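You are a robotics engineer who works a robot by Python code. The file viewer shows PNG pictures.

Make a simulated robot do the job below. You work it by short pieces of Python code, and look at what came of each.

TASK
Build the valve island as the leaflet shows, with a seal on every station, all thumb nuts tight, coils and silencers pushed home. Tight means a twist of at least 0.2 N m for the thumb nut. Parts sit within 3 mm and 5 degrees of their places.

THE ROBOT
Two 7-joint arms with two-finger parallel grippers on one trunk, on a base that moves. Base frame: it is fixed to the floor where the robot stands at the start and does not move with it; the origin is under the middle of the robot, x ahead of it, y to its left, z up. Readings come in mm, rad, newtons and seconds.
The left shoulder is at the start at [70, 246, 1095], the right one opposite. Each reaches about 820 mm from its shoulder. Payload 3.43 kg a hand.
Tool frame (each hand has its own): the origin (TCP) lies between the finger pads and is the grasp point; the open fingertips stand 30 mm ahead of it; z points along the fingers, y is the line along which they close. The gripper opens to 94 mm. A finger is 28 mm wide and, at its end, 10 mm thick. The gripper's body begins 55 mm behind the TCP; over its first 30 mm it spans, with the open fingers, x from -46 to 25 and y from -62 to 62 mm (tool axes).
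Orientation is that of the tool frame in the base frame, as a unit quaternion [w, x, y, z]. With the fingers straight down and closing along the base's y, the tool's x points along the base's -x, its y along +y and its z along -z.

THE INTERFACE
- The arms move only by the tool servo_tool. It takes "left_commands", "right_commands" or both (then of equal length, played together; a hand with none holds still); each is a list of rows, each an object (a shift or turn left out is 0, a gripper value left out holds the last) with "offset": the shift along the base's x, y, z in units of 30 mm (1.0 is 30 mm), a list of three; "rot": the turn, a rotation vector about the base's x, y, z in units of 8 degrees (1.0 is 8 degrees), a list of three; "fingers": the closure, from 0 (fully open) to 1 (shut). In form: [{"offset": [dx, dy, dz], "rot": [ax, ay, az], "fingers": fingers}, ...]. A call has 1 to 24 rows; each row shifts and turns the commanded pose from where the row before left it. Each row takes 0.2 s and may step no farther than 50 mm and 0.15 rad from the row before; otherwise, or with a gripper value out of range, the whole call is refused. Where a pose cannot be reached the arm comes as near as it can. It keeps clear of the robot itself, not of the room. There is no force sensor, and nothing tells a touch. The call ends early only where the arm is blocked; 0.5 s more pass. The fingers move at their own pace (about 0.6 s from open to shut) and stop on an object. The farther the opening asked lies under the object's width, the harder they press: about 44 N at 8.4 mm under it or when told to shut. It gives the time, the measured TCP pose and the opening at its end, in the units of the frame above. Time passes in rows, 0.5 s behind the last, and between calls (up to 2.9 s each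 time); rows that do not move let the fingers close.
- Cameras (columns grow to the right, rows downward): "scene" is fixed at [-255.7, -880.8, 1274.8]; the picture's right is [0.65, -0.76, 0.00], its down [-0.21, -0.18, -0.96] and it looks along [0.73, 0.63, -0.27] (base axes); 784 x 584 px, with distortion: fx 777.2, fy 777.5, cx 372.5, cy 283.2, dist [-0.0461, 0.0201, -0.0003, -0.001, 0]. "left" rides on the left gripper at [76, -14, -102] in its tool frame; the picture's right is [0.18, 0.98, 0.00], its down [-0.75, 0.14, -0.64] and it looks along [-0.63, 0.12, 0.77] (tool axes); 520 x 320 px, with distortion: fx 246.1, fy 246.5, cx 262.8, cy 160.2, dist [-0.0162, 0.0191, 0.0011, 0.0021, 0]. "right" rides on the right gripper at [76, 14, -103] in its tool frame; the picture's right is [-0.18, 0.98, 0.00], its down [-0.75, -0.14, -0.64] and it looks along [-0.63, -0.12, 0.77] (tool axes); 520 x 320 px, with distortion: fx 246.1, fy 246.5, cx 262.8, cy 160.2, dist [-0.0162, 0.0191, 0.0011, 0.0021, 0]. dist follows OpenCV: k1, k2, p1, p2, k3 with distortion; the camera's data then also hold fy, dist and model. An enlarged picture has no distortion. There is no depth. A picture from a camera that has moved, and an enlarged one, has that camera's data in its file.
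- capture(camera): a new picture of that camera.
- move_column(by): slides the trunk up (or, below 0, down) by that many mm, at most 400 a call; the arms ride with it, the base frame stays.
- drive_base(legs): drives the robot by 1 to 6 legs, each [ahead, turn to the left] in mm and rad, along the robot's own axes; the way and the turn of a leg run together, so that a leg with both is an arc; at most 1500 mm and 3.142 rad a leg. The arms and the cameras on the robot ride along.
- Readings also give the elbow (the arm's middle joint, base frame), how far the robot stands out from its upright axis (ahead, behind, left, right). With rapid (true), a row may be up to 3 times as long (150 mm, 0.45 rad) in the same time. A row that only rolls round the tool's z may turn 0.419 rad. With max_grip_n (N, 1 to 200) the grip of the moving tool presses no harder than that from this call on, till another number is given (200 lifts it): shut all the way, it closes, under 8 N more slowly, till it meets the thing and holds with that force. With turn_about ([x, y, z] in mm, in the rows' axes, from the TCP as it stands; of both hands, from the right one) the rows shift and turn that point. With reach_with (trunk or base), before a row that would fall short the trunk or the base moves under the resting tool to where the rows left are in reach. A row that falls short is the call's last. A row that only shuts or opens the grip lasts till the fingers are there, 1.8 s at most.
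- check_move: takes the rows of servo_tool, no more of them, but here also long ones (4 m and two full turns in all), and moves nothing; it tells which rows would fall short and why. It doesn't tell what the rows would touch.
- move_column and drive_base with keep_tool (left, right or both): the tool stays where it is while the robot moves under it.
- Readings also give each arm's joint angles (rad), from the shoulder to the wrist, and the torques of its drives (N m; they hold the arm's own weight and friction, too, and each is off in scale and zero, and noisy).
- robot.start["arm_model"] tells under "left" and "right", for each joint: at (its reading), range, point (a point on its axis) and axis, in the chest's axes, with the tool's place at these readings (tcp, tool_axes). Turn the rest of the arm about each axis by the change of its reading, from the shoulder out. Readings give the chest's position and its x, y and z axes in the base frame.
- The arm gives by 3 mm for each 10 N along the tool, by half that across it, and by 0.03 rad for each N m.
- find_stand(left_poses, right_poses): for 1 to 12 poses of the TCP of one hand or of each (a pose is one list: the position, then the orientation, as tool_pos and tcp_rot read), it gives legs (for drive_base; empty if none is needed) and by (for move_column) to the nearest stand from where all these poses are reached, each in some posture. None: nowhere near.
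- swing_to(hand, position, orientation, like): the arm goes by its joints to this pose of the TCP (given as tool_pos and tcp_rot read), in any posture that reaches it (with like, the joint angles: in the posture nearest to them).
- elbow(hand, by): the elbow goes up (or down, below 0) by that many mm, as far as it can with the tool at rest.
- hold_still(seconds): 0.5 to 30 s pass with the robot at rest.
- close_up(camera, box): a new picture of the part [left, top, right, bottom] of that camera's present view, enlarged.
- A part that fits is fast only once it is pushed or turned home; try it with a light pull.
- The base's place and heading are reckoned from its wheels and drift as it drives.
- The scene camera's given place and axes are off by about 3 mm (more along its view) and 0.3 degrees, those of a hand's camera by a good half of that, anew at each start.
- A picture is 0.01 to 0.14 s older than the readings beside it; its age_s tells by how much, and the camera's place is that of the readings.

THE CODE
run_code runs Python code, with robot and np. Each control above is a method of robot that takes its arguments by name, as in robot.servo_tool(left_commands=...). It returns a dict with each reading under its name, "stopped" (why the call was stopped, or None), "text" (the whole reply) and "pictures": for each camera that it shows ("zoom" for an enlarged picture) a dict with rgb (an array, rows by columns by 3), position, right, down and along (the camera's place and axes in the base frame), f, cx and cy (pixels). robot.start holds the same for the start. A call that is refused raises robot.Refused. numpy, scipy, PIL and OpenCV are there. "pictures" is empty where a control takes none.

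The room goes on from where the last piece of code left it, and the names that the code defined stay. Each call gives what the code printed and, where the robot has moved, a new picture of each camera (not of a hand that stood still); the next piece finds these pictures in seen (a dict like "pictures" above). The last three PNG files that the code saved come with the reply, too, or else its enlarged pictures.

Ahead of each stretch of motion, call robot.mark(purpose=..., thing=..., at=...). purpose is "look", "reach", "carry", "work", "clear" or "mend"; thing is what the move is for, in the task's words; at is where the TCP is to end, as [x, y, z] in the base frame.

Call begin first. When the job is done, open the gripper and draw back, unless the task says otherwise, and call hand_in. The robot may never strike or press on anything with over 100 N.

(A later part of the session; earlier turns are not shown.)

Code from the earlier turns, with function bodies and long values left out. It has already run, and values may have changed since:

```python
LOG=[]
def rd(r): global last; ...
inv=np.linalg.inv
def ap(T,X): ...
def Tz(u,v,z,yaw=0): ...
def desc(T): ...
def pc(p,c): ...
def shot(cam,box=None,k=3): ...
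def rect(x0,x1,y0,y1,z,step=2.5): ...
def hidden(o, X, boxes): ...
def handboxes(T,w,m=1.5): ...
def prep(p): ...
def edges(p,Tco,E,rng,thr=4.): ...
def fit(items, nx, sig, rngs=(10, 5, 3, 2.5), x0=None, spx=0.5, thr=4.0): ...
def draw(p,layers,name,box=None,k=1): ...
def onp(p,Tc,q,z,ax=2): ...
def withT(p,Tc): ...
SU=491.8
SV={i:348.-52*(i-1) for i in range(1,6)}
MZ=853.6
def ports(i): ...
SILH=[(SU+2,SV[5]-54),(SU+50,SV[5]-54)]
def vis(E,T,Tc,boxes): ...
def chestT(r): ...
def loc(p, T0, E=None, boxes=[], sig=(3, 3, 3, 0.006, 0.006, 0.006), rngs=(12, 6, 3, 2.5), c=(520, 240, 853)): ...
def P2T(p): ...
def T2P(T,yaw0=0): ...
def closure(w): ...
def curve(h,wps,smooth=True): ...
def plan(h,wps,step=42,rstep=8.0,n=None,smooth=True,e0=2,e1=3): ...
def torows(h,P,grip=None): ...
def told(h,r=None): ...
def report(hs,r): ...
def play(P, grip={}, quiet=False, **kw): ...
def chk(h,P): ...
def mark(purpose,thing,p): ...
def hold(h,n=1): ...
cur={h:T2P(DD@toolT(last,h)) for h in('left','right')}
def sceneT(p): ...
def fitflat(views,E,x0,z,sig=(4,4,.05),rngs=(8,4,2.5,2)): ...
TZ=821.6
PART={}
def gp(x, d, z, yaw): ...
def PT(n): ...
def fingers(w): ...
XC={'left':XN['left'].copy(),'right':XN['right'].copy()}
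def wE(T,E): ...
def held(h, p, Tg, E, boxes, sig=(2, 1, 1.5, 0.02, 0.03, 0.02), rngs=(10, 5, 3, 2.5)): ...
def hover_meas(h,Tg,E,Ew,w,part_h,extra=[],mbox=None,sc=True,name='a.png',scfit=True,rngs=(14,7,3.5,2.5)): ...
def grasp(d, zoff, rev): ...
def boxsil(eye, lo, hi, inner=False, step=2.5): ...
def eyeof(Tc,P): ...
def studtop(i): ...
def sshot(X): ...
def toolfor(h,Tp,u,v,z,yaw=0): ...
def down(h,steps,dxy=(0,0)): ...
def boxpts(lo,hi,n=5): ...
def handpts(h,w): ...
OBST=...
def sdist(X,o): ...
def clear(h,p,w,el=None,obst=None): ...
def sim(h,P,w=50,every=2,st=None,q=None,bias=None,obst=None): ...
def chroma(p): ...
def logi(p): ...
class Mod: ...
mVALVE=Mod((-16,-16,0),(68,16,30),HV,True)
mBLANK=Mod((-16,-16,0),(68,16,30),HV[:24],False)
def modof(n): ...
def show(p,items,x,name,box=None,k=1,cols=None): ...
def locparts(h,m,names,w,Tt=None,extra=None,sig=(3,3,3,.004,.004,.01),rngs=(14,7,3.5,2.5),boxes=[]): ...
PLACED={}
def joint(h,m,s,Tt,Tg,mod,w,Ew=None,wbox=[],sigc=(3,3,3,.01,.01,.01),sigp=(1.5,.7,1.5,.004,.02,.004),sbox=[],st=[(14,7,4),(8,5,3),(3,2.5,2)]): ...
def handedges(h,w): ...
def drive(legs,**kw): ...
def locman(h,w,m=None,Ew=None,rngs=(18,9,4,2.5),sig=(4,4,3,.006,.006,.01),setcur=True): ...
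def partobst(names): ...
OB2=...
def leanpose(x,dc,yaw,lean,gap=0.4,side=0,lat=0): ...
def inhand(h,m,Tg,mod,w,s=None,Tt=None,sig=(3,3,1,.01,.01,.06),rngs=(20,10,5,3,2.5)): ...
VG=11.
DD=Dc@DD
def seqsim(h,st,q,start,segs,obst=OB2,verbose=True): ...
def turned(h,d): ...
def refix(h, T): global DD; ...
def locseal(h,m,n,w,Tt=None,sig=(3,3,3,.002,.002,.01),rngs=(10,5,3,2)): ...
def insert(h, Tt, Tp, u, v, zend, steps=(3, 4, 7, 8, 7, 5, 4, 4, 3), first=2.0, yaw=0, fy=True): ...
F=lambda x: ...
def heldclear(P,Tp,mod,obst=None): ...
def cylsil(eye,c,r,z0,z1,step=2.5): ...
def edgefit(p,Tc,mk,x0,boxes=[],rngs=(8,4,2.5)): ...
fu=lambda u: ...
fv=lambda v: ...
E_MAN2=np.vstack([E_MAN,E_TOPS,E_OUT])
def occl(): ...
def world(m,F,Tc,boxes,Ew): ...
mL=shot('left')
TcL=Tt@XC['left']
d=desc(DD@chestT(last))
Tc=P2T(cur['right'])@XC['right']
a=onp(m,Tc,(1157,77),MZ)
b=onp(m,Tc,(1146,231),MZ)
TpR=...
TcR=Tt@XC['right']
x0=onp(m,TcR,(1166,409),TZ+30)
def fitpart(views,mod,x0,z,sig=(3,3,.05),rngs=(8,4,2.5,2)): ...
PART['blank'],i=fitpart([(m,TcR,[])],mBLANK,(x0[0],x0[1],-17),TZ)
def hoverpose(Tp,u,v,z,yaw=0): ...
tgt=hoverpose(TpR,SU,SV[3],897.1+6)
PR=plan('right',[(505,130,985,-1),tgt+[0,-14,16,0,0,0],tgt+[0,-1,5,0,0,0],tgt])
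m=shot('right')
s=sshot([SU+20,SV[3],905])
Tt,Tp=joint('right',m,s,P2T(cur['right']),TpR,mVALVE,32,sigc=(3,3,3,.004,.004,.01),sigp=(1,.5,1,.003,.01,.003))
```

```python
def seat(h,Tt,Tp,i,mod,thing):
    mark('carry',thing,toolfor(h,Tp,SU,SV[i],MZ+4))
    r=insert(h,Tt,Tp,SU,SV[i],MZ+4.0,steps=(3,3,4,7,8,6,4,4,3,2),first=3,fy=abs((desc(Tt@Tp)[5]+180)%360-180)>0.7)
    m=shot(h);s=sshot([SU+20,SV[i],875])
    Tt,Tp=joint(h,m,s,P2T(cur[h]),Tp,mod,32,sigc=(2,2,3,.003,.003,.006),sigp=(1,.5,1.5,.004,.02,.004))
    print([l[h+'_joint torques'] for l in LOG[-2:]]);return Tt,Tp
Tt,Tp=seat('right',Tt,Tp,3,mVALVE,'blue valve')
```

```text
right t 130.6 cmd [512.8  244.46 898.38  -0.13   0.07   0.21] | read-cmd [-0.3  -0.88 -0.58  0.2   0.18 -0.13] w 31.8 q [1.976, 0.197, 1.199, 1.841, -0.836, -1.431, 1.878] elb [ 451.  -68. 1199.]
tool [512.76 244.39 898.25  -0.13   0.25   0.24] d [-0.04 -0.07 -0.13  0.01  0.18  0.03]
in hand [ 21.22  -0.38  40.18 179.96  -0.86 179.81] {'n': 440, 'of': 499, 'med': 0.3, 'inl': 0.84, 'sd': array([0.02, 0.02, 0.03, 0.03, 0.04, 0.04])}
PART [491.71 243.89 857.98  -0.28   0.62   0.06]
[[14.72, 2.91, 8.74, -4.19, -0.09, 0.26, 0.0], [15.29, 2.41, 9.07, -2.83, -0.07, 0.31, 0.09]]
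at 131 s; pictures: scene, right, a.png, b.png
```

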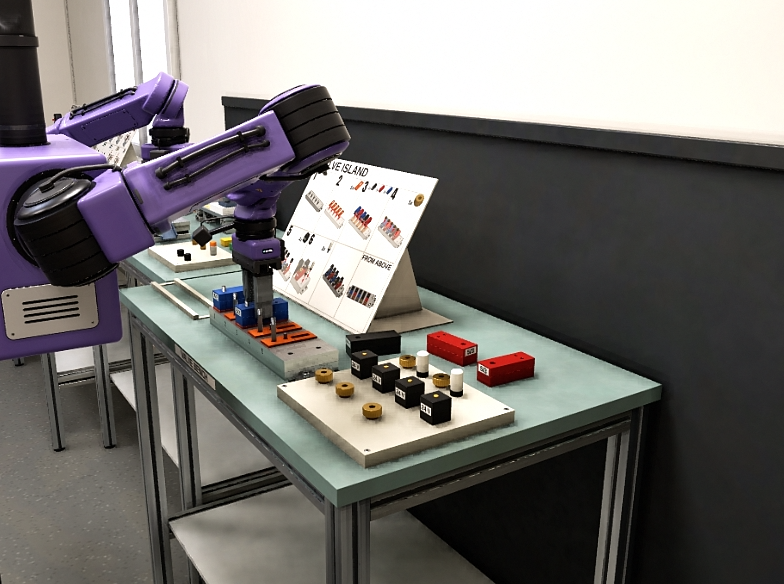

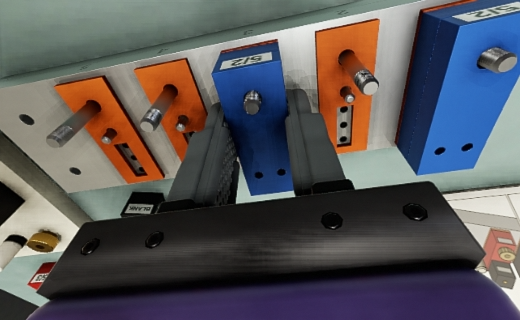

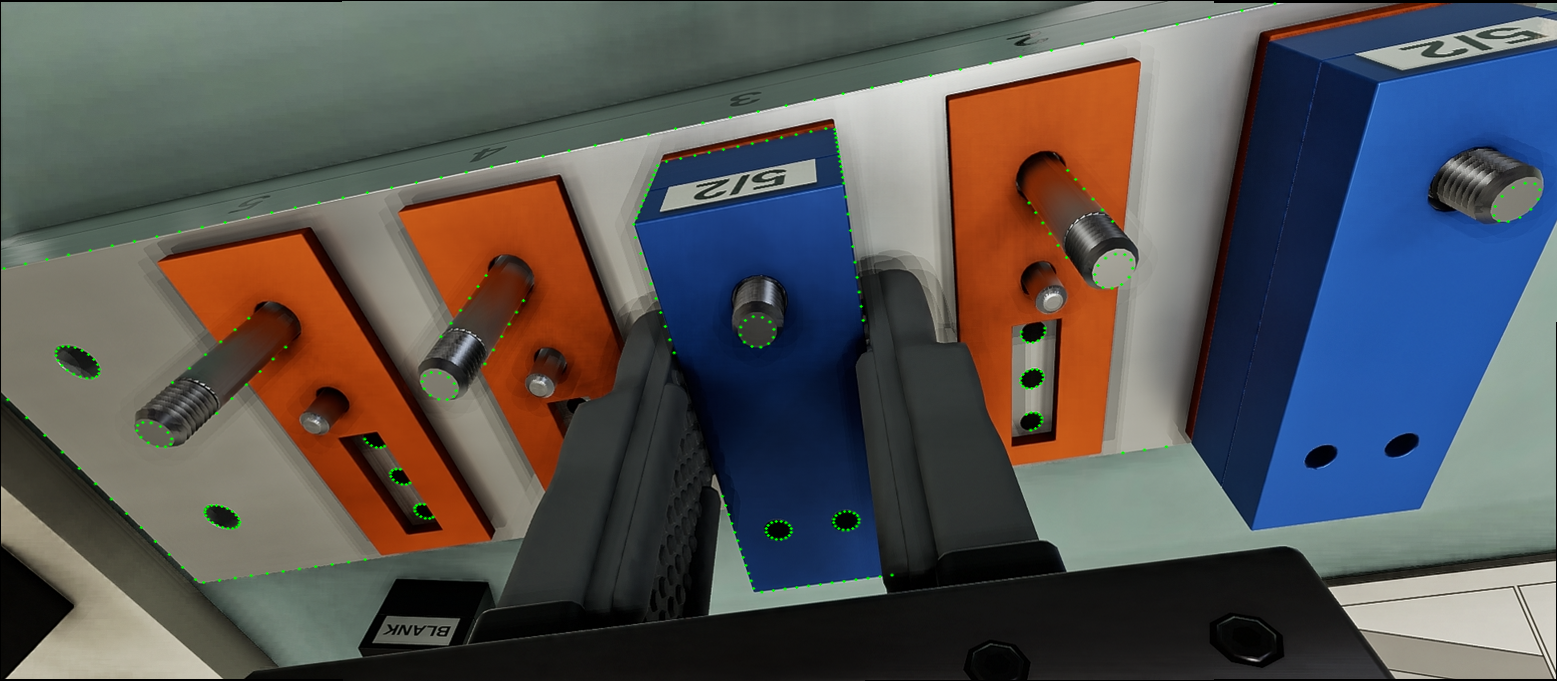

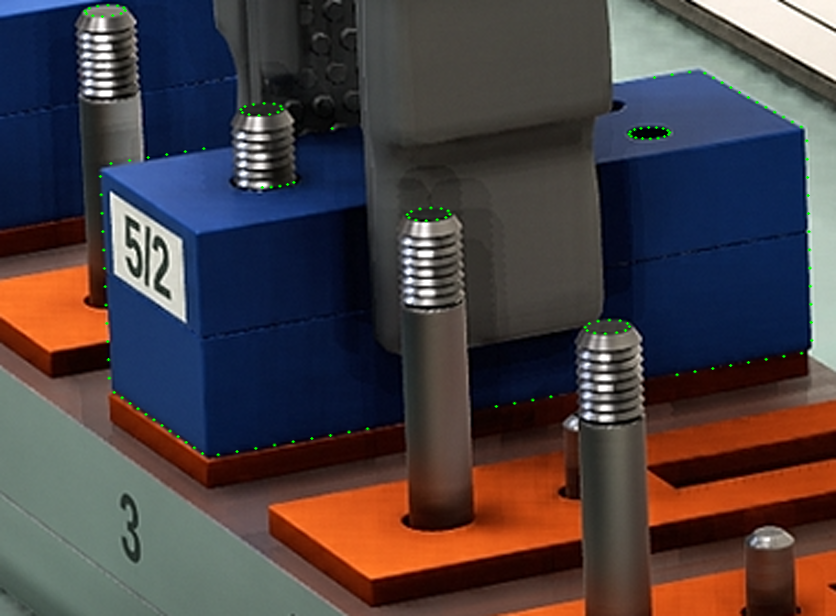

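```python
def letgo(h,Tt,thing,w=42):
    cur[h]=T2P(Tt,cur[h][3]);c=cur[h].copy();mark('clear',thing,c+[0,0,45,0,0,0])
    play({h:hold(h)},grip={h:{0:w}},quiet=True);return c
c=letgo('right',Tt,'blue valve');PLACED['v3']=(mVALVE,Tz(SU,SV[3],MZ+4))
OB2.update(partobst(['blank']))
gV=gp(PART['red1'],20,TZ+30+VG,PART['red1'][2]);hV=gV+[0,0,32,0,0,0]
PR=plan('right',[c+[0,0,22,0,0,0],c+[3,-6,48,2,0,0],(625,95,950,45),hV+[-14,8,26,-8,0,0],hV],rstep=8.4);print(len(PR))
sim('right',PR,50,2,obst=OB2)
mark('reach','red valve',gV)
r=play({'right':PR},grip={'right':{4:52}})
m=shot('right');Tt=locparts('right',m,['red1'],52,sig=(3,3,3,.002,.002,.01))
```

```text
14
0 [513. 244. 919.  -0.   0.   0.] [ 2.01  0.2   1.22  1.83 -0.78 -1.47  1.88] 0.0 elb [ 446.  -69. 1208.] [(0.8, 'fingers', 'studs'), (35.0, 'fingers', 'man')]
2 [541. 200. 949.  13.   0.   0.] [ 2.07  0.34  1.21  1.84 -0.71 -1.54  1.54] 0.0 elb [ 432. -107. 1219.] [(29.8, 'fingers', 'studs')]
4 [585. 141. 950.  30.   0.   0.] [ 2.07  0.46  1.15  1.78 -0.7  -1.57  1.08] 0.0 elb [ 421. -143. 1212.] []
6 [628.  92. 950.  46.   0.   0.] [ 2.05  0.53  1.11  1.67 -0.69 -1.6   0.62] 0.0 elb [ 416. -160. 1204.] []
8 [670.  54. 945.  63.   0.   0.] [ 2.01  0.53  1.08  1.5  -0.68 -1.62  0.18] 0.0 elb [ 419. -161. 1194.] [(38.5, 'fingers', 'tray')]
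10 [710.  24. 931.  80.   0.   0.] [ 1.95  0.49  1.06  1.31 -0.67 -1.63 -0.26] 0.0 elb [ 430. -152. 1179.] [(22.0, 'fingers', 'tray')]
12 [738.   6. 905.  94.   0.   0.] [ 1.87  0.44  1.05  1.14 -0.68 -1.6  -0.62] 0.0 elb [ 442. -139. 1160.] [(17.3, 'fingers', 'tray'), (24.1, 'fingers', 'red1')]
13 [743.   4. 895.  97.   0.   0.] [ 1.84  0.43  1.04  1.11 -0.69 -1.58 -0.7 ] 0.0 elb [ 445. -136. 1153.] [(15.8, 'fingers', 'red1'), (21.2, 'fingers', 'tray')]
right t 134.6 cmd [742.58   3.64 894.6   96.54   0.     0.  ] | read-cmd [-0.83  1.38  0.2   0.41 -0.28 -0.38] w 52.0 q [1.574, 0.497, 1.539, 1.11, -0.951, -1.887, -0.517] elb [ 445. -149. 1092.]
tool [739.23   3.04 895.5   96.42  -0.1   -0.07] d [-3.35 -0.6   0.9  -0.12 -0.1  -0.07] {'n': 170, 'of': 170, 'med': 0.26, 'inl': 0.87, 'sd': array([0.07, 0.07, 0.07])}
at 135 s; pictures: scene, right, a.png
```

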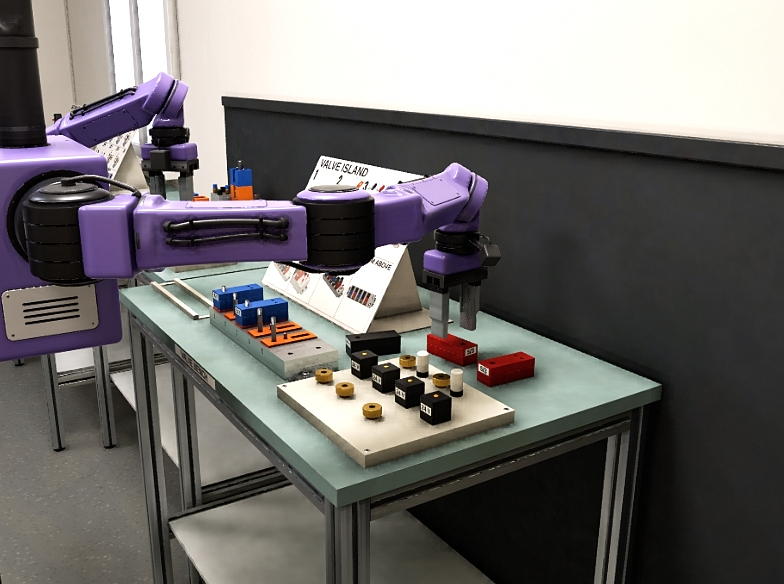

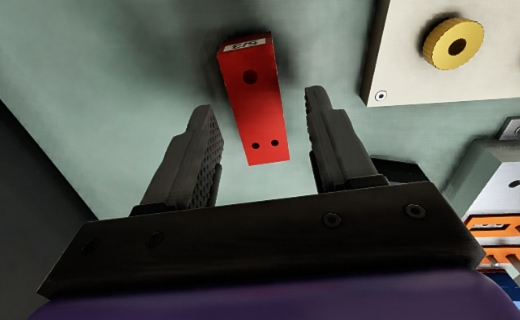

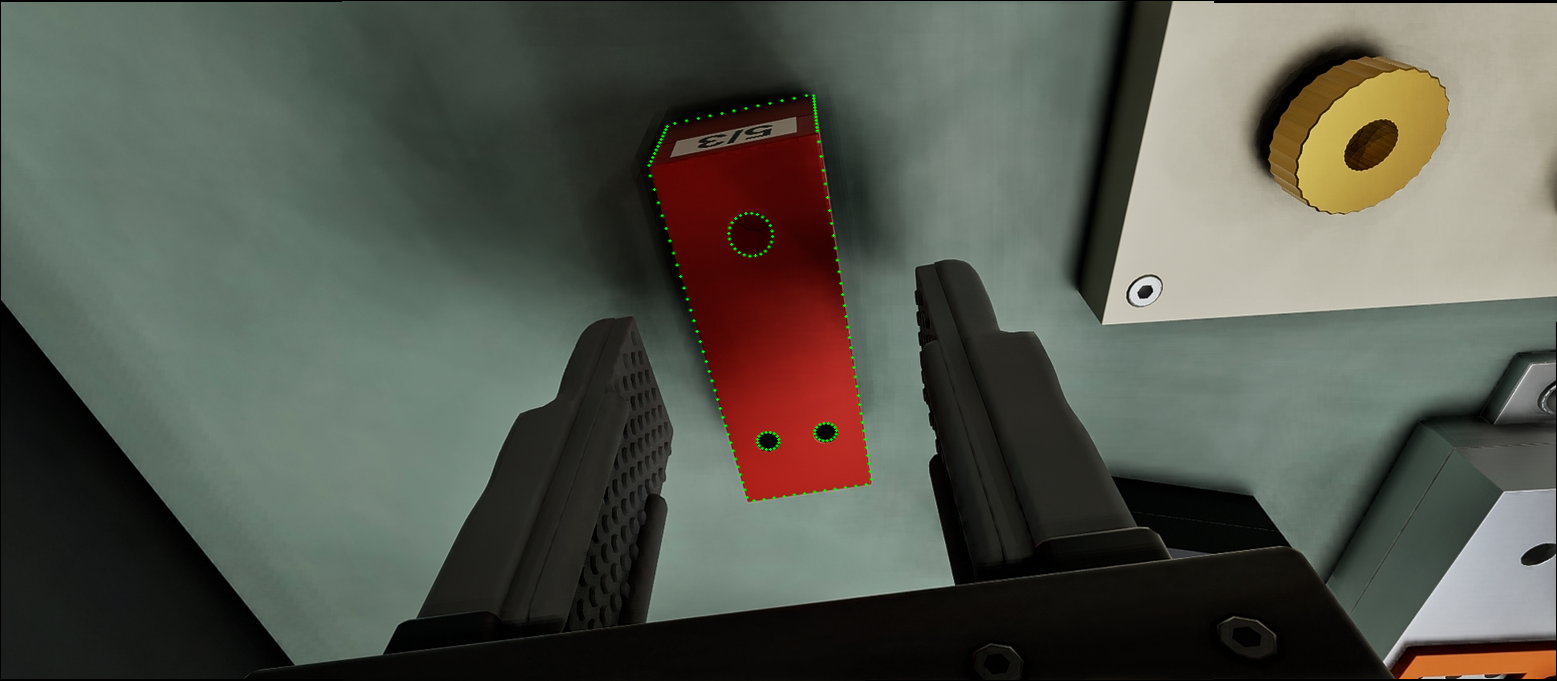

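```python
def pickvalve(h,Tt,gV):
    off=np.r_[(cur[h]-T2P(Tt,cur[h][3]))[:4],0,0];g=gV+off
    play({h:np.array([g+[0,0,21,0,0,0],g+[0,0,8,0,0,0],g])},quiet=True)
    r=play({h:hold(h)},grip={h:{0:0}});assert 29<r[h+'_grip_width']<34 and not r['stopped'];return g
g=pickvalve('right',Tt,gV);del OB2['red1']
OB2['valves']=(np.eye(4),(475,120,800),(561,365,888))
Tp=grasp(20.5,40.6,False);Tp[1,3]=-0.3
tgt=hoverpose(Tp,SU,SV[2],897.1+6)
PR=plan('right',[g+[-2,0,36,-2,0,0],(690,20,950,72),(585,130,965,32),tgt+[6,-22,18,4,0,0],tgt+[0,-1,6,0,0,0],tgt],rstep=8.4);print(len(PR))
sim('right',PR,32,3,obst=OB2);heldclear(PR,Tp,mVALVE)
```

```text
right t 136.7 cmd [745.94   4.23 861.7   96.66   0.     0.  ] | read-cmd [-0.9  -0.71 -1.6   0.13 -0.2  -0.47] w 31.7 q [1.501, 0.48, 1.559, 1.072, -1.031, -1.826, -0.564] elb [ 449. -142. 1076.]
15
0 [745.   4. 882.  96.   0.   0.] [ 1.53  0.49  1.57  1.08 -1.   -1.86 -0.53] 0.0 elb [ 446. -147. 1084.] [(28.1, 'fingers', 'tray')]
3 [695.  18. 948.  74.   0.   0.] [ 1.65  0.62  1.59  1.39 -0.85 -2.01  0.1 ] 0.0 elb [ 426. -182. 1113.] [(39.2, 'fingers', 'tray')]
6 [632.  68. 962.  50.   0.   0.] [ 1.68  0.66  1.6   1.67 -0.8  -2.03  0.78] 0.0 elb [ 420. -190. 1121.] []
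9 [569. 156. 965.  26.   0.   0.] [ 1.69  0.51  1.61  1.81 -0.77 -2.01  1.48] 0.0 elb [ 441. -153. 1128.] []
12 [521. 266. 962.   5.   0.   0.] [ 1.7   0.19  1.62  1.72 -0.79 -1.98  2.05] 0.0 elb [ 467.  -64. 1132.] [(34.8, 'fingers', 'studs')]
14 [512. 296. 944.   0.   0.   0.] [ 1.66  0.09  1.6   1.67 -0.84 -1.95  2.17] 0.0 elb [ 470.  -37. 1122.] [(15.7, 'fingers', 'studs'), (25.7, 'fingers', 'valves')]
held: [(20.2, 'tray', array([716.,  11., 937.])), (5.1, 'studs', array([512., 296., 944.])), (15.1, 'valves', array([512., 296., 944.]))]
at 137 s; pictures: scene, right
```

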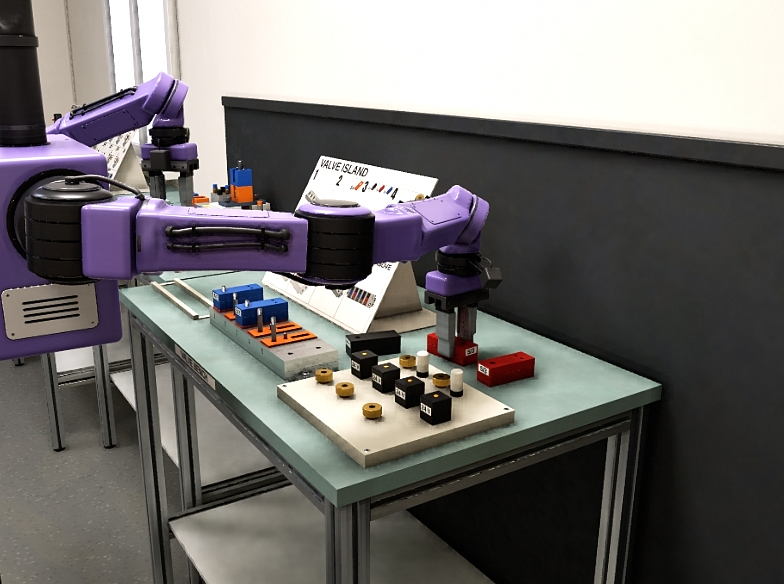

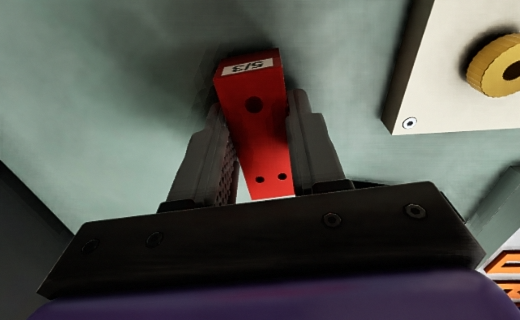

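```python
mark('carry','red valve',tgt);r=play({'right':PR})
m=shot('right');s=sshot([SU+20,SV[2],905])
Tt,Tp=joint('right',m,s,P2T(cur['right']),Tp,mVALVE,32,sigc=(3,3,3,.004,.004,.01),sigp=(2,.5,1.5,.003,.01,.003))
```

```text
right t 140.3 cmd [512.3 296.3 943.7   0.    0.    0. ] | read-cmd [-0.96  0.38 -3.4   0.3  -0.49 -0.16] w 31.7 q [2.037, 0.04, 1.262, 1.67, -0.667, -1.506, 1.878] elb [ 447.  -21. 1218.]
tool [512.42 298.   940.8    0.05  -0.54   0.12] d [ 0.12  1.7  -2.9   0.05 -0.54  0.12]
in hand [ 18.21  -0.44  39.69 179.8    0.23 179.71] {'n': 503, 'of': 546, 'med': 0.31, 'inl': 0.8, 'sd': array([0.04, 0.05, 0.05, 0.03, 0.03, 0.05])}
PART [493.85 297.46 901.29  -0.32   0.31   0.33]
at 140 s; pictures: scene, right, a.png, b.png
```

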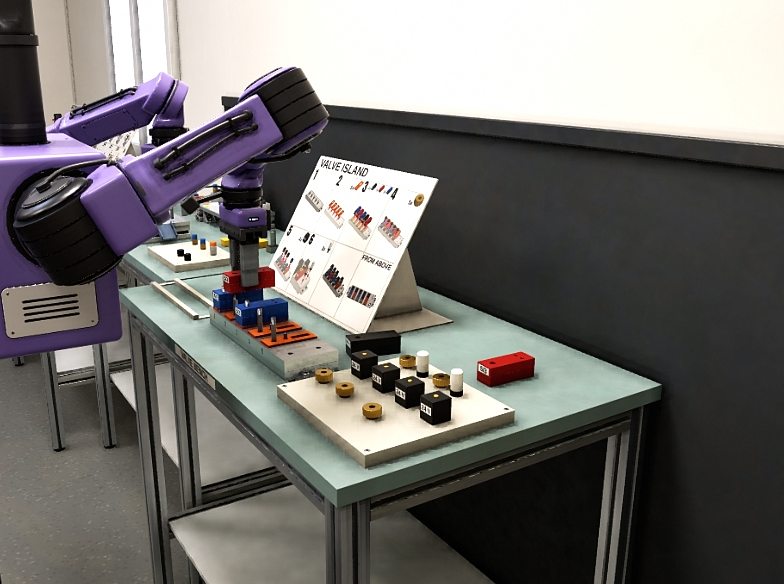

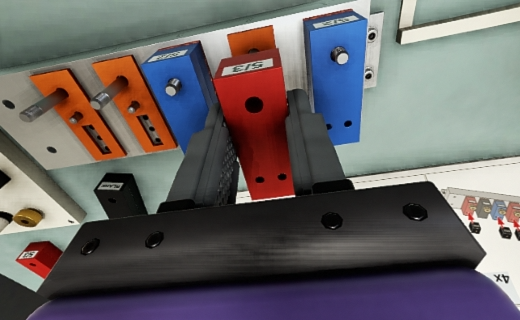

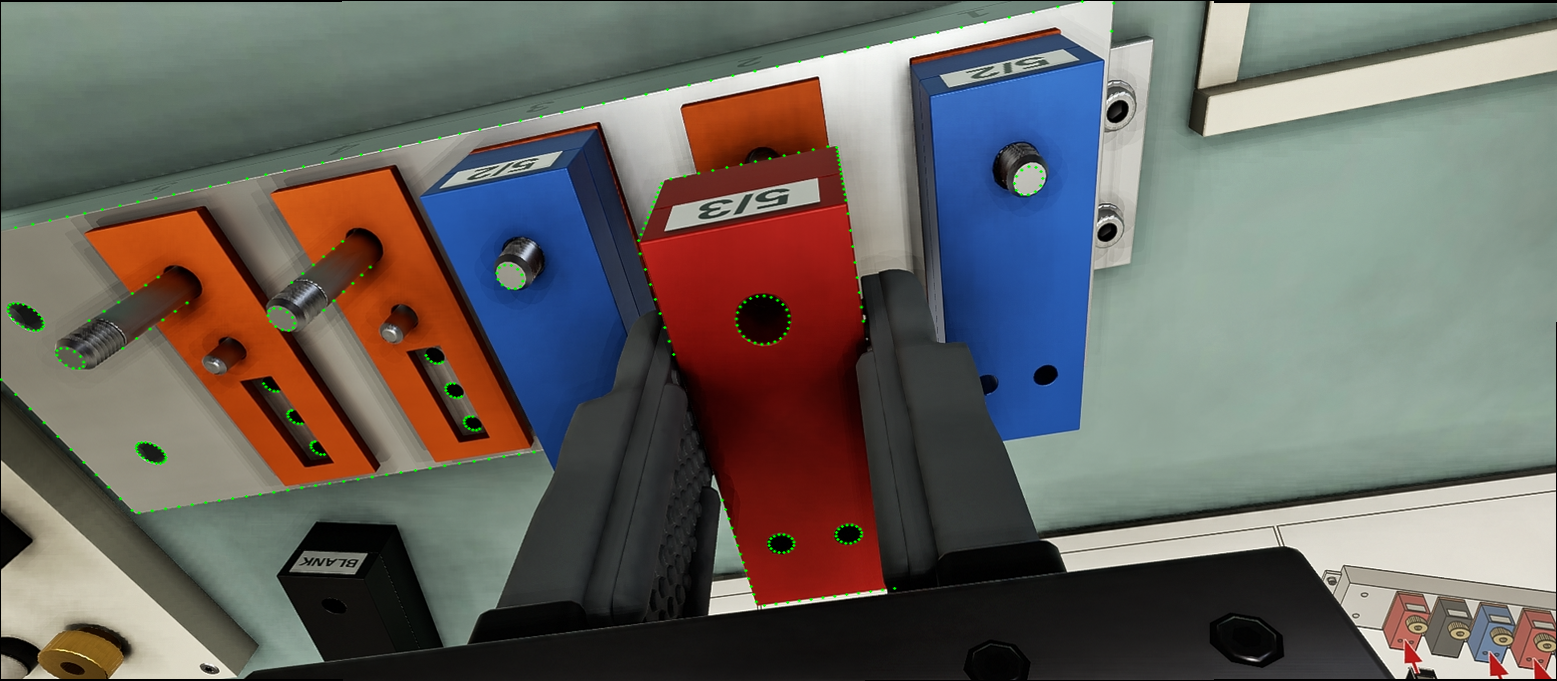

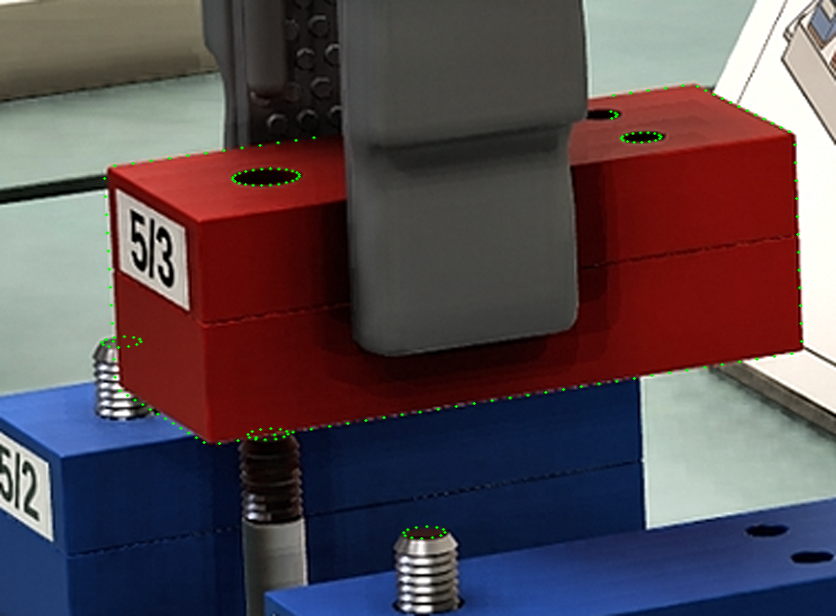

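```python
def seat(h,Tt,Tp,i,mod,thing):
    mark('carry',thing,toolfor(h,Tp,SU,SV[i],MZ+4));gap=(Tt@Tp)[2,3]-897.1
    r=insert(h,Tt,Tp,SU,SV[i],MZ+4.0,steps=(2,3,4,7,8,6,4,4,3,2),first=float(np.clip(gap-2.8,0.3,4)),fy=abs((desc(Tt@Tp)[5]+180)%360-180)>0.7)
    m=shot(h);s=sshot([SU+20,SV[i],875])
    Tt,Tp=joint(h,m,s,P2T(cur[h]),Tp,mod,32,sigc=(2,2,3,.003,.003,.006),sigp=(1,.5,1.5,.004,.02,.004))
    print([l[h+'_joint torques'] for l in LOG[-2:]]);return Tt,Tp
Tt,Tp=seat('right',Tt,Tp,2,mVALVE,'red valve')
```

```text
right t 143.0 cmd [510.38 296.54 897.12   0.05  -0.54   0.12] | read-cmd [-2.04 -1.31  1.68  0.03  0.48 -0.46] w 31.7 q [1.974, 0.028, 1.21, 1.696, -0.778, -1.415, 1.88] elb [ 454.  -20. 1202.]
tool [510.24 296.19 899.64  -0.03  -0.22  -0.12] d [-0.14 -0.35  2.52 -0.08  0.32 -0.23]
in hand [ 18.23  -0.37  39.58 179.86  -0.19 179.82] {'n': 359, 'of': 451, 'med': 0.29, 'inl': 0.87, 'sd': array([0.03, 0.03, 0.04, 0.03, 0.04, 0.06])}
PART [491.86 295.9  860.13  -0.02   0.4    0.15]
[[15.04, 3.78, 8.96, -4.22, -0.05, 0.26, -0.01], [14.62, 4.46, 8.06, -3.63, -0.06, -0.19, 0.01]]
at 143 s; pictures: scene, right, a.png, b.png
```

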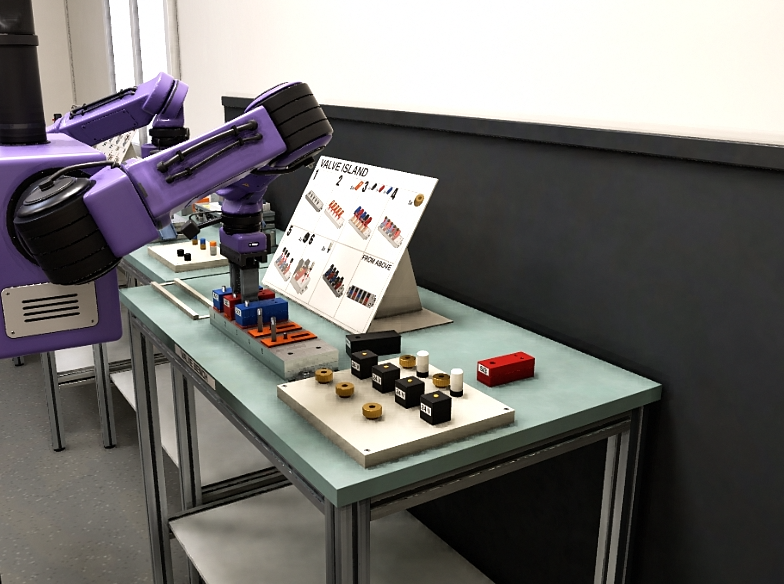

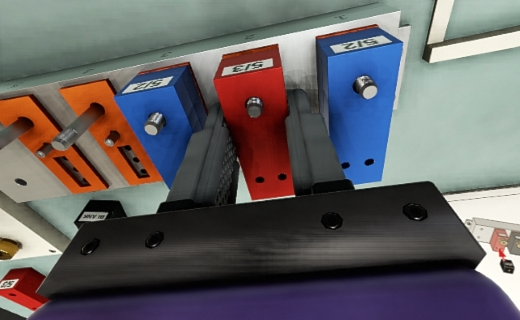

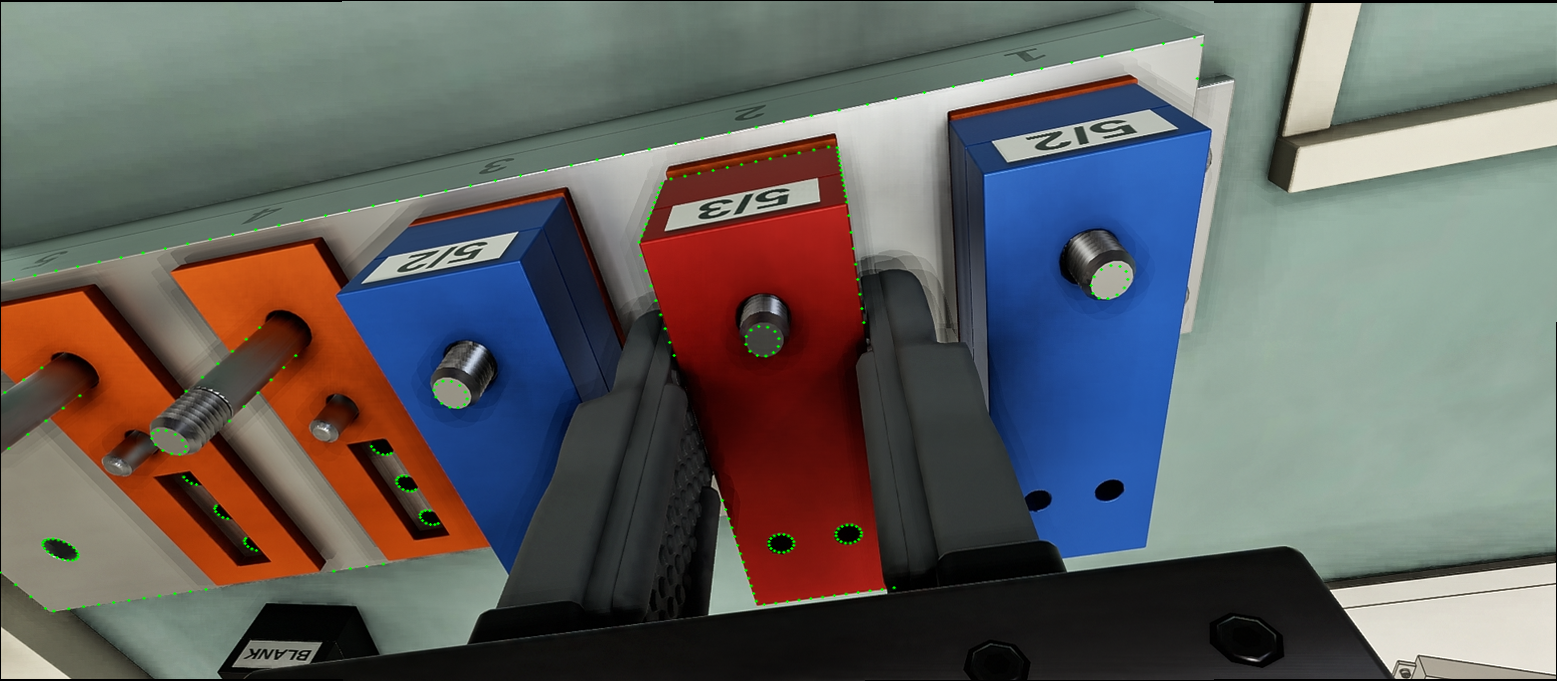

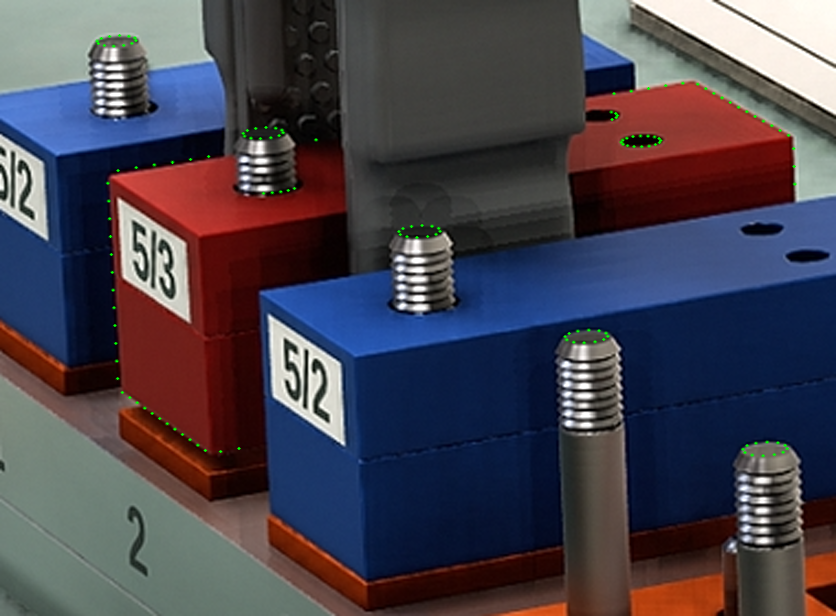

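```python
import inspect
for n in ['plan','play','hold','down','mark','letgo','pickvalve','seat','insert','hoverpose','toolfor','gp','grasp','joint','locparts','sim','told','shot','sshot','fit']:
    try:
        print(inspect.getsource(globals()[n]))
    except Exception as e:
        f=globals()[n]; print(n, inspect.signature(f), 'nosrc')
print(cur); print(desc(Tt) if 'desc' in globals() else '')
print(PART); print(PLACED.keys()); print(OB2)
```

```text
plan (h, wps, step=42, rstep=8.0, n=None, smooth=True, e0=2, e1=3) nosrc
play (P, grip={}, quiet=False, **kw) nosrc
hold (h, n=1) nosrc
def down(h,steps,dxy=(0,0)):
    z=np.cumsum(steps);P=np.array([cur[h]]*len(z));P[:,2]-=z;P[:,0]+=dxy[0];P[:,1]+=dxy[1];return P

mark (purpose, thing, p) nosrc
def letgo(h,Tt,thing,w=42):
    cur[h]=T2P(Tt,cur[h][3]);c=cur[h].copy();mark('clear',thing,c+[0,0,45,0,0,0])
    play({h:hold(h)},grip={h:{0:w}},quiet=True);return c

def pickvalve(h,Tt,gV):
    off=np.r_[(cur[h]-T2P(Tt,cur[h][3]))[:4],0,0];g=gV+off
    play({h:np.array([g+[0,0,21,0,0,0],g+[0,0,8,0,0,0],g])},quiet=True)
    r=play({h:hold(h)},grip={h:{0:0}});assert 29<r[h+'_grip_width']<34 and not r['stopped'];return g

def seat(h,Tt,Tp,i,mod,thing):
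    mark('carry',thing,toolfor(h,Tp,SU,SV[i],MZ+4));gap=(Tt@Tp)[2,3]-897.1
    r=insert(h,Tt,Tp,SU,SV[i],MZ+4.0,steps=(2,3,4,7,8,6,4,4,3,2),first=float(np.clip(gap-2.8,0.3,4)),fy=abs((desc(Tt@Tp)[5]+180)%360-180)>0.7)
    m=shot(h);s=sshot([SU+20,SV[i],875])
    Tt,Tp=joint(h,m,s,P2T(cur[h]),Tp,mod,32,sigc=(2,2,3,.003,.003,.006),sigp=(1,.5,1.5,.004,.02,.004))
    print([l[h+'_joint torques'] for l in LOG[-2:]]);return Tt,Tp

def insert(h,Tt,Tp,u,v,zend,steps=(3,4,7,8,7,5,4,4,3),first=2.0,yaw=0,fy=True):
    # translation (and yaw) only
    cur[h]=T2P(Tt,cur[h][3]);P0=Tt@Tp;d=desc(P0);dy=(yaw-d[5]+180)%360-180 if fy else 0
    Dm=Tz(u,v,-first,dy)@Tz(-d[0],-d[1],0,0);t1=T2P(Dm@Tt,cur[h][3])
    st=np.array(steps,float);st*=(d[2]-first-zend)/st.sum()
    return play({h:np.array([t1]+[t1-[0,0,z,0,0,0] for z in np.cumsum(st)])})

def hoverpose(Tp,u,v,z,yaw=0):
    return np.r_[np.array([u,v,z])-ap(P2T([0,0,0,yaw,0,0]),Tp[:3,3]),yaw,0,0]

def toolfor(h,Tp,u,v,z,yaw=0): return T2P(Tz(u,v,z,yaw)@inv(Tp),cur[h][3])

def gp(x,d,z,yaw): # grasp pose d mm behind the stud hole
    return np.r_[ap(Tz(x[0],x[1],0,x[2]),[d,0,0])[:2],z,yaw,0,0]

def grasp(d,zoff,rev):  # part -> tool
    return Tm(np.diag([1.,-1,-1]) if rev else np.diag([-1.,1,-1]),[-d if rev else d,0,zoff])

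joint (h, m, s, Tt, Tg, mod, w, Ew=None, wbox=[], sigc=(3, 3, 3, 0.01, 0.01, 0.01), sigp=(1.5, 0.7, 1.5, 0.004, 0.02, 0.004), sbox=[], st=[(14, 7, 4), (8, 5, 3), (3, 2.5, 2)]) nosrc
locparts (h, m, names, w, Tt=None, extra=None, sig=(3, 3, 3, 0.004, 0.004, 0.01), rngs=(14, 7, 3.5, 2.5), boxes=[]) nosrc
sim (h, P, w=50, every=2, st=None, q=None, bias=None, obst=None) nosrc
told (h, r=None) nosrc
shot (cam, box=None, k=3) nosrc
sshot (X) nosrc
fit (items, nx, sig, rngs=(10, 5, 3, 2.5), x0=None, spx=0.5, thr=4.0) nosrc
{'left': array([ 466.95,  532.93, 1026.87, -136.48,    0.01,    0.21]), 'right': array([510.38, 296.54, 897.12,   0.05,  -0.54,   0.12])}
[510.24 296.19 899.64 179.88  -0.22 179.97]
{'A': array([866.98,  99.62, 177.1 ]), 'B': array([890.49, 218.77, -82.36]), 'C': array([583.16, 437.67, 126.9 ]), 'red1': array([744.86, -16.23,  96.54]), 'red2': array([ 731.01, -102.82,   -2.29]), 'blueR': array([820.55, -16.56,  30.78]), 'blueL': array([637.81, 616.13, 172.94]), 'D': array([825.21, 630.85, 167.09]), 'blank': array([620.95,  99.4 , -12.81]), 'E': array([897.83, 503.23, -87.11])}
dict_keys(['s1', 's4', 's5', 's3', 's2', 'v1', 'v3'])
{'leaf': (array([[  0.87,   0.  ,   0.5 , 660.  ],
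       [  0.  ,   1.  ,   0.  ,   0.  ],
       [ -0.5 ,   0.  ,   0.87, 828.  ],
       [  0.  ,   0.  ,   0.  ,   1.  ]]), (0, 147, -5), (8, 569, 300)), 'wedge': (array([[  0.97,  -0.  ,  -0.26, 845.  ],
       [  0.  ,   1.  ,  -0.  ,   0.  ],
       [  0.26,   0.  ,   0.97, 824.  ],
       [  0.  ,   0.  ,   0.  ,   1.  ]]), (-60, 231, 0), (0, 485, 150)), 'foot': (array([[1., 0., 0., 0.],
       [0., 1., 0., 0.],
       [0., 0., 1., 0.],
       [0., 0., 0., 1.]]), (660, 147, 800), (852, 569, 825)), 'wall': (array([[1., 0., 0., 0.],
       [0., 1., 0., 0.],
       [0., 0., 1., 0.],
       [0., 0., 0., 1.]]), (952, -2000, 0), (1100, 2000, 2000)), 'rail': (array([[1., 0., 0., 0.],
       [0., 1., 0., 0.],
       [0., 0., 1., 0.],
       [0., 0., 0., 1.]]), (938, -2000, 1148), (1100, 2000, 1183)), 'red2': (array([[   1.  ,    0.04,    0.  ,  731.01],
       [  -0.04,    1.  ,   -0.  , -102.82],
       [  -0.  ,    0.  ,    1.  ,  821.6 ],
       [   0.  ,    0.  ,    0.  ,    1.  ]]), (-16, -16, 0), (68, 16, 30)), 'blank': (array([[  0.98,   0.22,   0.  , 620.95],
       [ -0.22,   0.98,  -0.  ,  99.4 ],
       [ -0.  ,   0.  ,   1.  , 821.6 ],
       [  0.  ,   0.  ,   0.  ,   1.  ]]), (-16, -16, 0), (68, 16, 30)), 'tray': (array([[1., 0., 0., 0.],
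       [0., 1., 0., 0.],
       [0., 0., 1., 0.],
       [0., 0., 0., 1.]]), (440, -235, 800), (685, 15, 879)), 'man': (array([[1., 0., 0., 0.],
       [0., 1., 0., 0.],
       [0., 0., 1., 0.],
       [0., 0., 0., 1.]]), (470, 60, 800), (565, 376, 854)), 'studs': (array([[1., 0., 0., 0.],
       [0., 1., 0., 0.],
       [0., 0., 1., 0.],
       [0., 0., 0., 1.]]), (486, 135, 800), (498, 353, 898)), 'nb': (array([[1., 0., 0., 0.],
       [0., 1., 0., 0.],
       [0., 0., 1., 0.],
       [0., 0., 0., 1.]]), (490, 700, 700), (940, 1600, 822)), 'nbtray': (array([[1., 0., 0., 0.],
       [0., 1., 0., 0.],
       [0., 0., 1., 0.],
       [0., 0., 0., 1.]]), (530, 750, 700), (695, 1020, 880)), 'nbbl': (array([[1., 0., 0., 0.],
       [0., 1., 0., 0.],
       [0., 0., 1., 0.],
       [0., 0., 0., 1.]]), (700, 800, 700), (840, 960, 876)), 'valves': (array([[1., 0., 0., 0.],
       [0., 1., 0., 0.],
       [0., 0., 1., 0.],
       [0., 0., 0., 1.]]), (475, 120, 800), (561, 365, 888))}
at 143 s; pictures: none, as the robot has not moved
```

```python
h='right'
mark('carry','red valve',toolfor(h,Tp,SU,SV[2],MZ+4))
print(last[h+'_joint torques'])
cur[h]=T2P(Tt,0)
r=play({h:down(h,[2.4])})
print(r[h+'_joint torques'])
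m=shot(h);s=sshot([SU+20,SV[2],875])
Tt,Tp=joint(h,m,s,P2T(cur[h]),Tp,mVALVE,32,sigc=(2,2,3,.003,.003,.006),sigp=(1,.5,1.5,.004,.02,.004))
```

```text
[14.62, 4.46, 8.06, -3.63, -0.06, -0.19, 0.01]
right t 143.5 cmd [510.24 296.19 897.24  -0.03  -0.22  -0.12] | read-cmd [-2.08 -0.06  0.96  0.11  0.05 -0.21] w 31.7 q [1.97, 0.03, 1.208, 1.696, -0.782, -1.412, 1.878] elb [ 454.  -21. 1201.]
[14.38, 3.84, 7.07, -3.93, -0.26, -0.38, 0.05]
tool [510.46 296.14 898.38  -0.02  -0.26  -0.2 ] d [ 0.22 -0.05  1.14  0.01 -0.04 -0.09]
in hand [  18.14   -0.15   39.7  -179.88   -0.14  179.92] {'n': 357, 'of': 451, 'med': 0.31, 'inl': 0.86, 'sd': array([0.03, 0.03, 0.04, 0.03, 0.05, 0.06])}
PART [492.15 296.13 858.76   0.32   0.39   0.06]
at 144 s; pictures: scene, a.png, b.png
```

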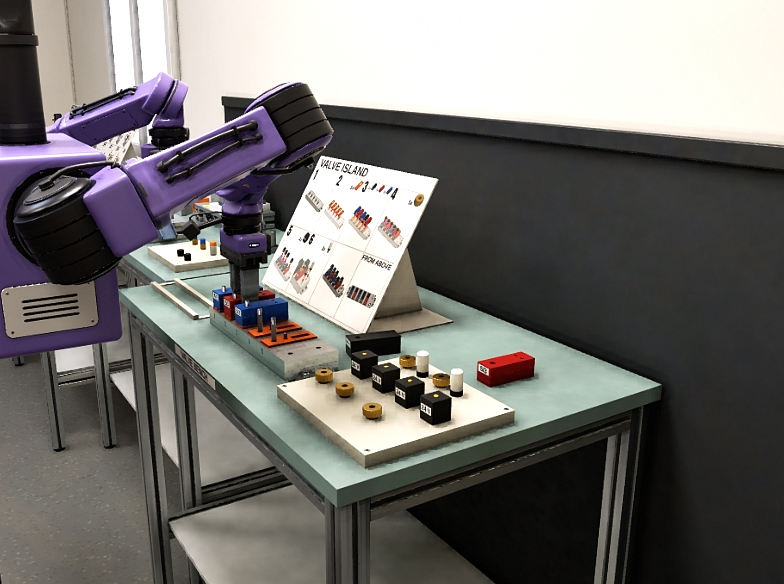

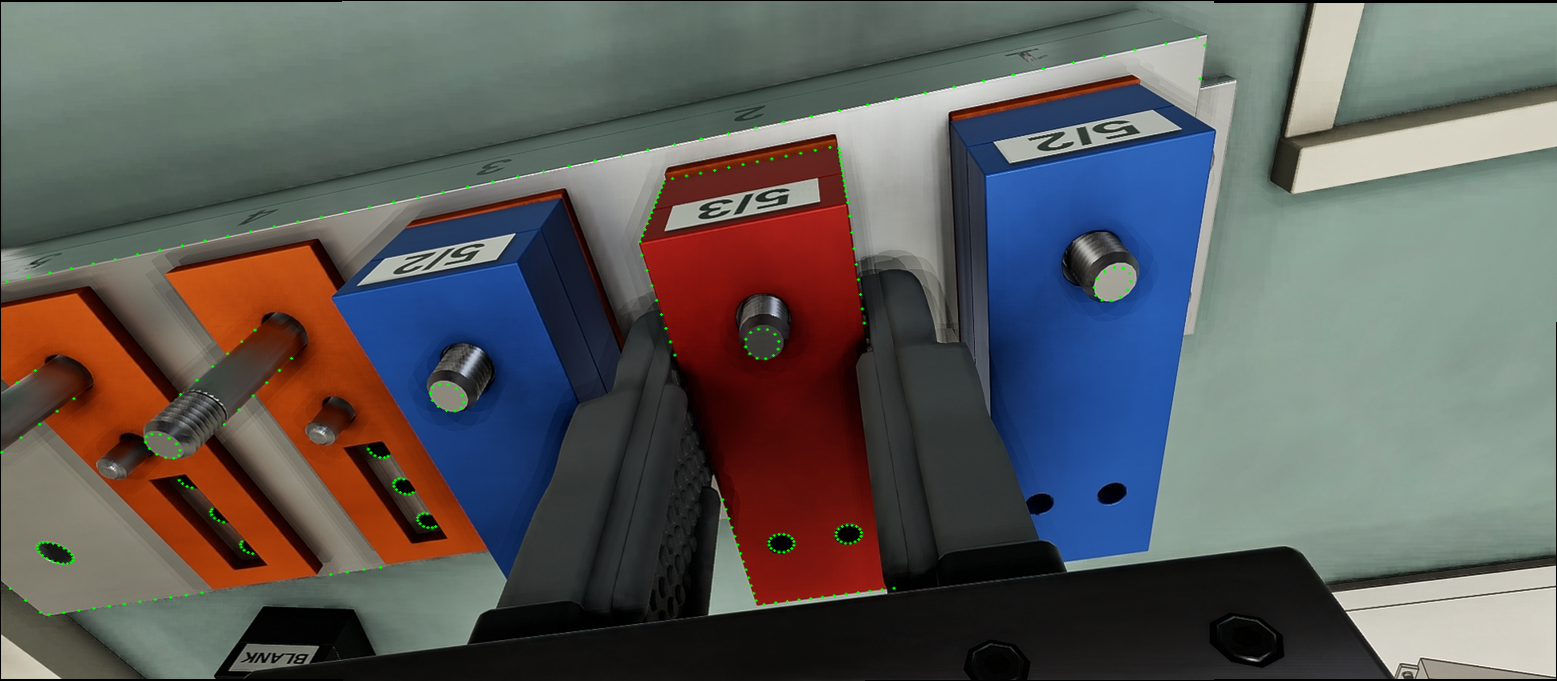

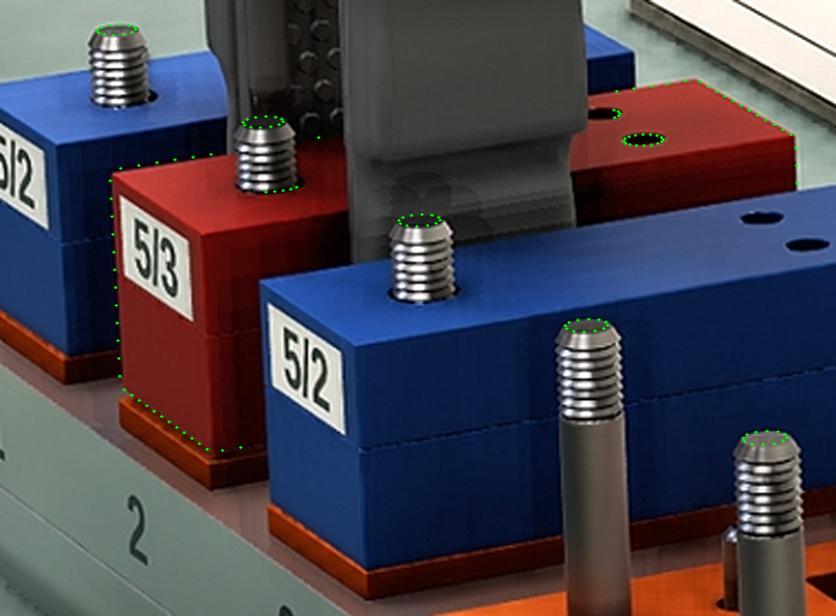

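```python
PLACED['v2']=(mVALVE,Tz(SU,SV[2],MZ+4))
gV=gp(PART['blank'],20,TZ+30+VG,PART['blank'][2]);print(gV,VG)
c=T2P(Tt,0)
wps=[c+[0,0,22,0,0,0],c+[3,-6,48,0,0,0],np.r_[(c[:2]+gV[:2])/2+[-5,-10],955,gV[3]/2,0,0],gV+[-8,8,68,0,0,0],gV+[0,0,32,0,0,0]]
sv=cur[h].copy();cur[h]=c.copy()
P=plan(h,wps);print(np.round(P,1))
O={k:v for k,v in OB2.items() if k not in('blank',)}
print(sim(h,np.r_[P,[gV]],52,obst=O))
cur[h]=sv
print(mBLANK.__dict__.keys())
```

```text
[640.45  94.96 862.6  -12.81   0.     0.  ] 11.0
[[510.5 296.1 916.9  -0.   -0.3  -0.2]
 [516.1 284.8 948.3  -0.1  -0.2  -0.2]
 [533.  252.1 952.7  -1.9  -0.1  -0.1]
 [550.5 219.5 954.4  -4.1  -0.1  -0. ]
 [569.2 187.5 955.   -6.3  -0.   -0. ]
 [590.  157.  952.5  -8.7   0.    0. ]
 [611.8 128.  945.3 -11.2   0.    0. ]
 [633.  102.4 929.8 -12.8   0.    0. ]
 [638.9  96.2 906.8 -12.8   0.    0. ]
 [640.5  95.  894.6 -12.8   0.    0. ]]
0 [510. 296. 917.  -0.  -0.  -0.] [ 2.    0.04  1.23  1.69 -0.73 -1.45  1.88] 0.0 elb [ 450.  -19. 1208.] [(-1.7, 'fingers', 'studs'), (-1.3, 'fingers', 'valves'), (32.7, 'fingers', 'man')]
2 [533. 252. 953.  -2.  -0.  -0.] [ 2.07  0.18  1.23  1.73 -0.66 -1.52  1.83] 0.0 elb [ 439.  -60. 1226.] [(31.5, 'fingers', 'studs'), (34.6, 'fingers', 'valves')]
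4 [569. 188. 955.  -6.  -0.  -0.] [ 2.08  0.34  1.16  1.76 -0.67 -1.54  1.77] 0.0 elb [ 429. -107. 1225.] [(37.0, 'fingers', 'valves')]
6 [612. 128. 945. -11.   0.   0.] [ 2.07  0.45  1.09  1.69 -0.69 -1.54  1.68] 0.0 elb [ 422. -138. 1214.] []
8 [639.  96. 907. -13.   0.   0.] [ 1.99  0.48  1.04  1.62 -0.77 -1.48  1.59] 0.0 elb [ 427. -146. 1193.] [(30.4, 'fingers', 'leaf')]
10 [640.  95. 863. -13.   0.   0.] [ 1.91  0.46  1.01  1.61 -0.86 -1.39  1.57] 0.0 elb [ 436. -143. 1172.] [(20.0, 'fingers', 'leaf'), (21.4, 'fingers', 'foot'), (33.7, 'body', 'leaf'), (36.7, 'fingers', 'tray')]
[ 1.91  0.46  1.01  1.61 -0.86 -1.39  1.57]
dict_keys(['lo', 'hi', 'holes', 'col', 'box'])
at 144 s; pictures: none, as the robot has not moved
```

```python
c=letgo(h,Tt,'red valve')
P=plan(h,wps)
play({h:P[:1]},quiet=True) if False else None
mark('reach','blank plate',gV)
r=play({h:P},grip={h:{2:52}})
m=shot(h)
out=locparts(h,m,['blank'],52)
print(out)
```

```text
right t 146.6 cmd [640.45  94.96 894.6  -12.81   0.     0.  ] | read-cmd [ 0.38 -1.29 -3.    0.1   0.08 -0.14] w 51.5 q [1.929, 0.504, 1.089, 1.625, -0.826, -1.503, 1.614] elb [ 430. -153. 1171.]
tool [639.5   92.99 894.28 -11.98  -0.04   0.03] d [-0.95 -1.97 -0.32  0.83 -0.04  0.03] {'n': 138, 'of': 138, 'med': 0.36, 'inl': 0.93, 'sd': array([0.08, 0.08, 0.08])}
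[[ -0.98   0.21  -0.   639.5 ]
 [  0.21   0.98  -0.    92.99]
 [  0.    -0.    -1.   894.28]
 [  0.     0.     0.     1.  ]]
at 147 s; pictures: scene, right, a.png
```

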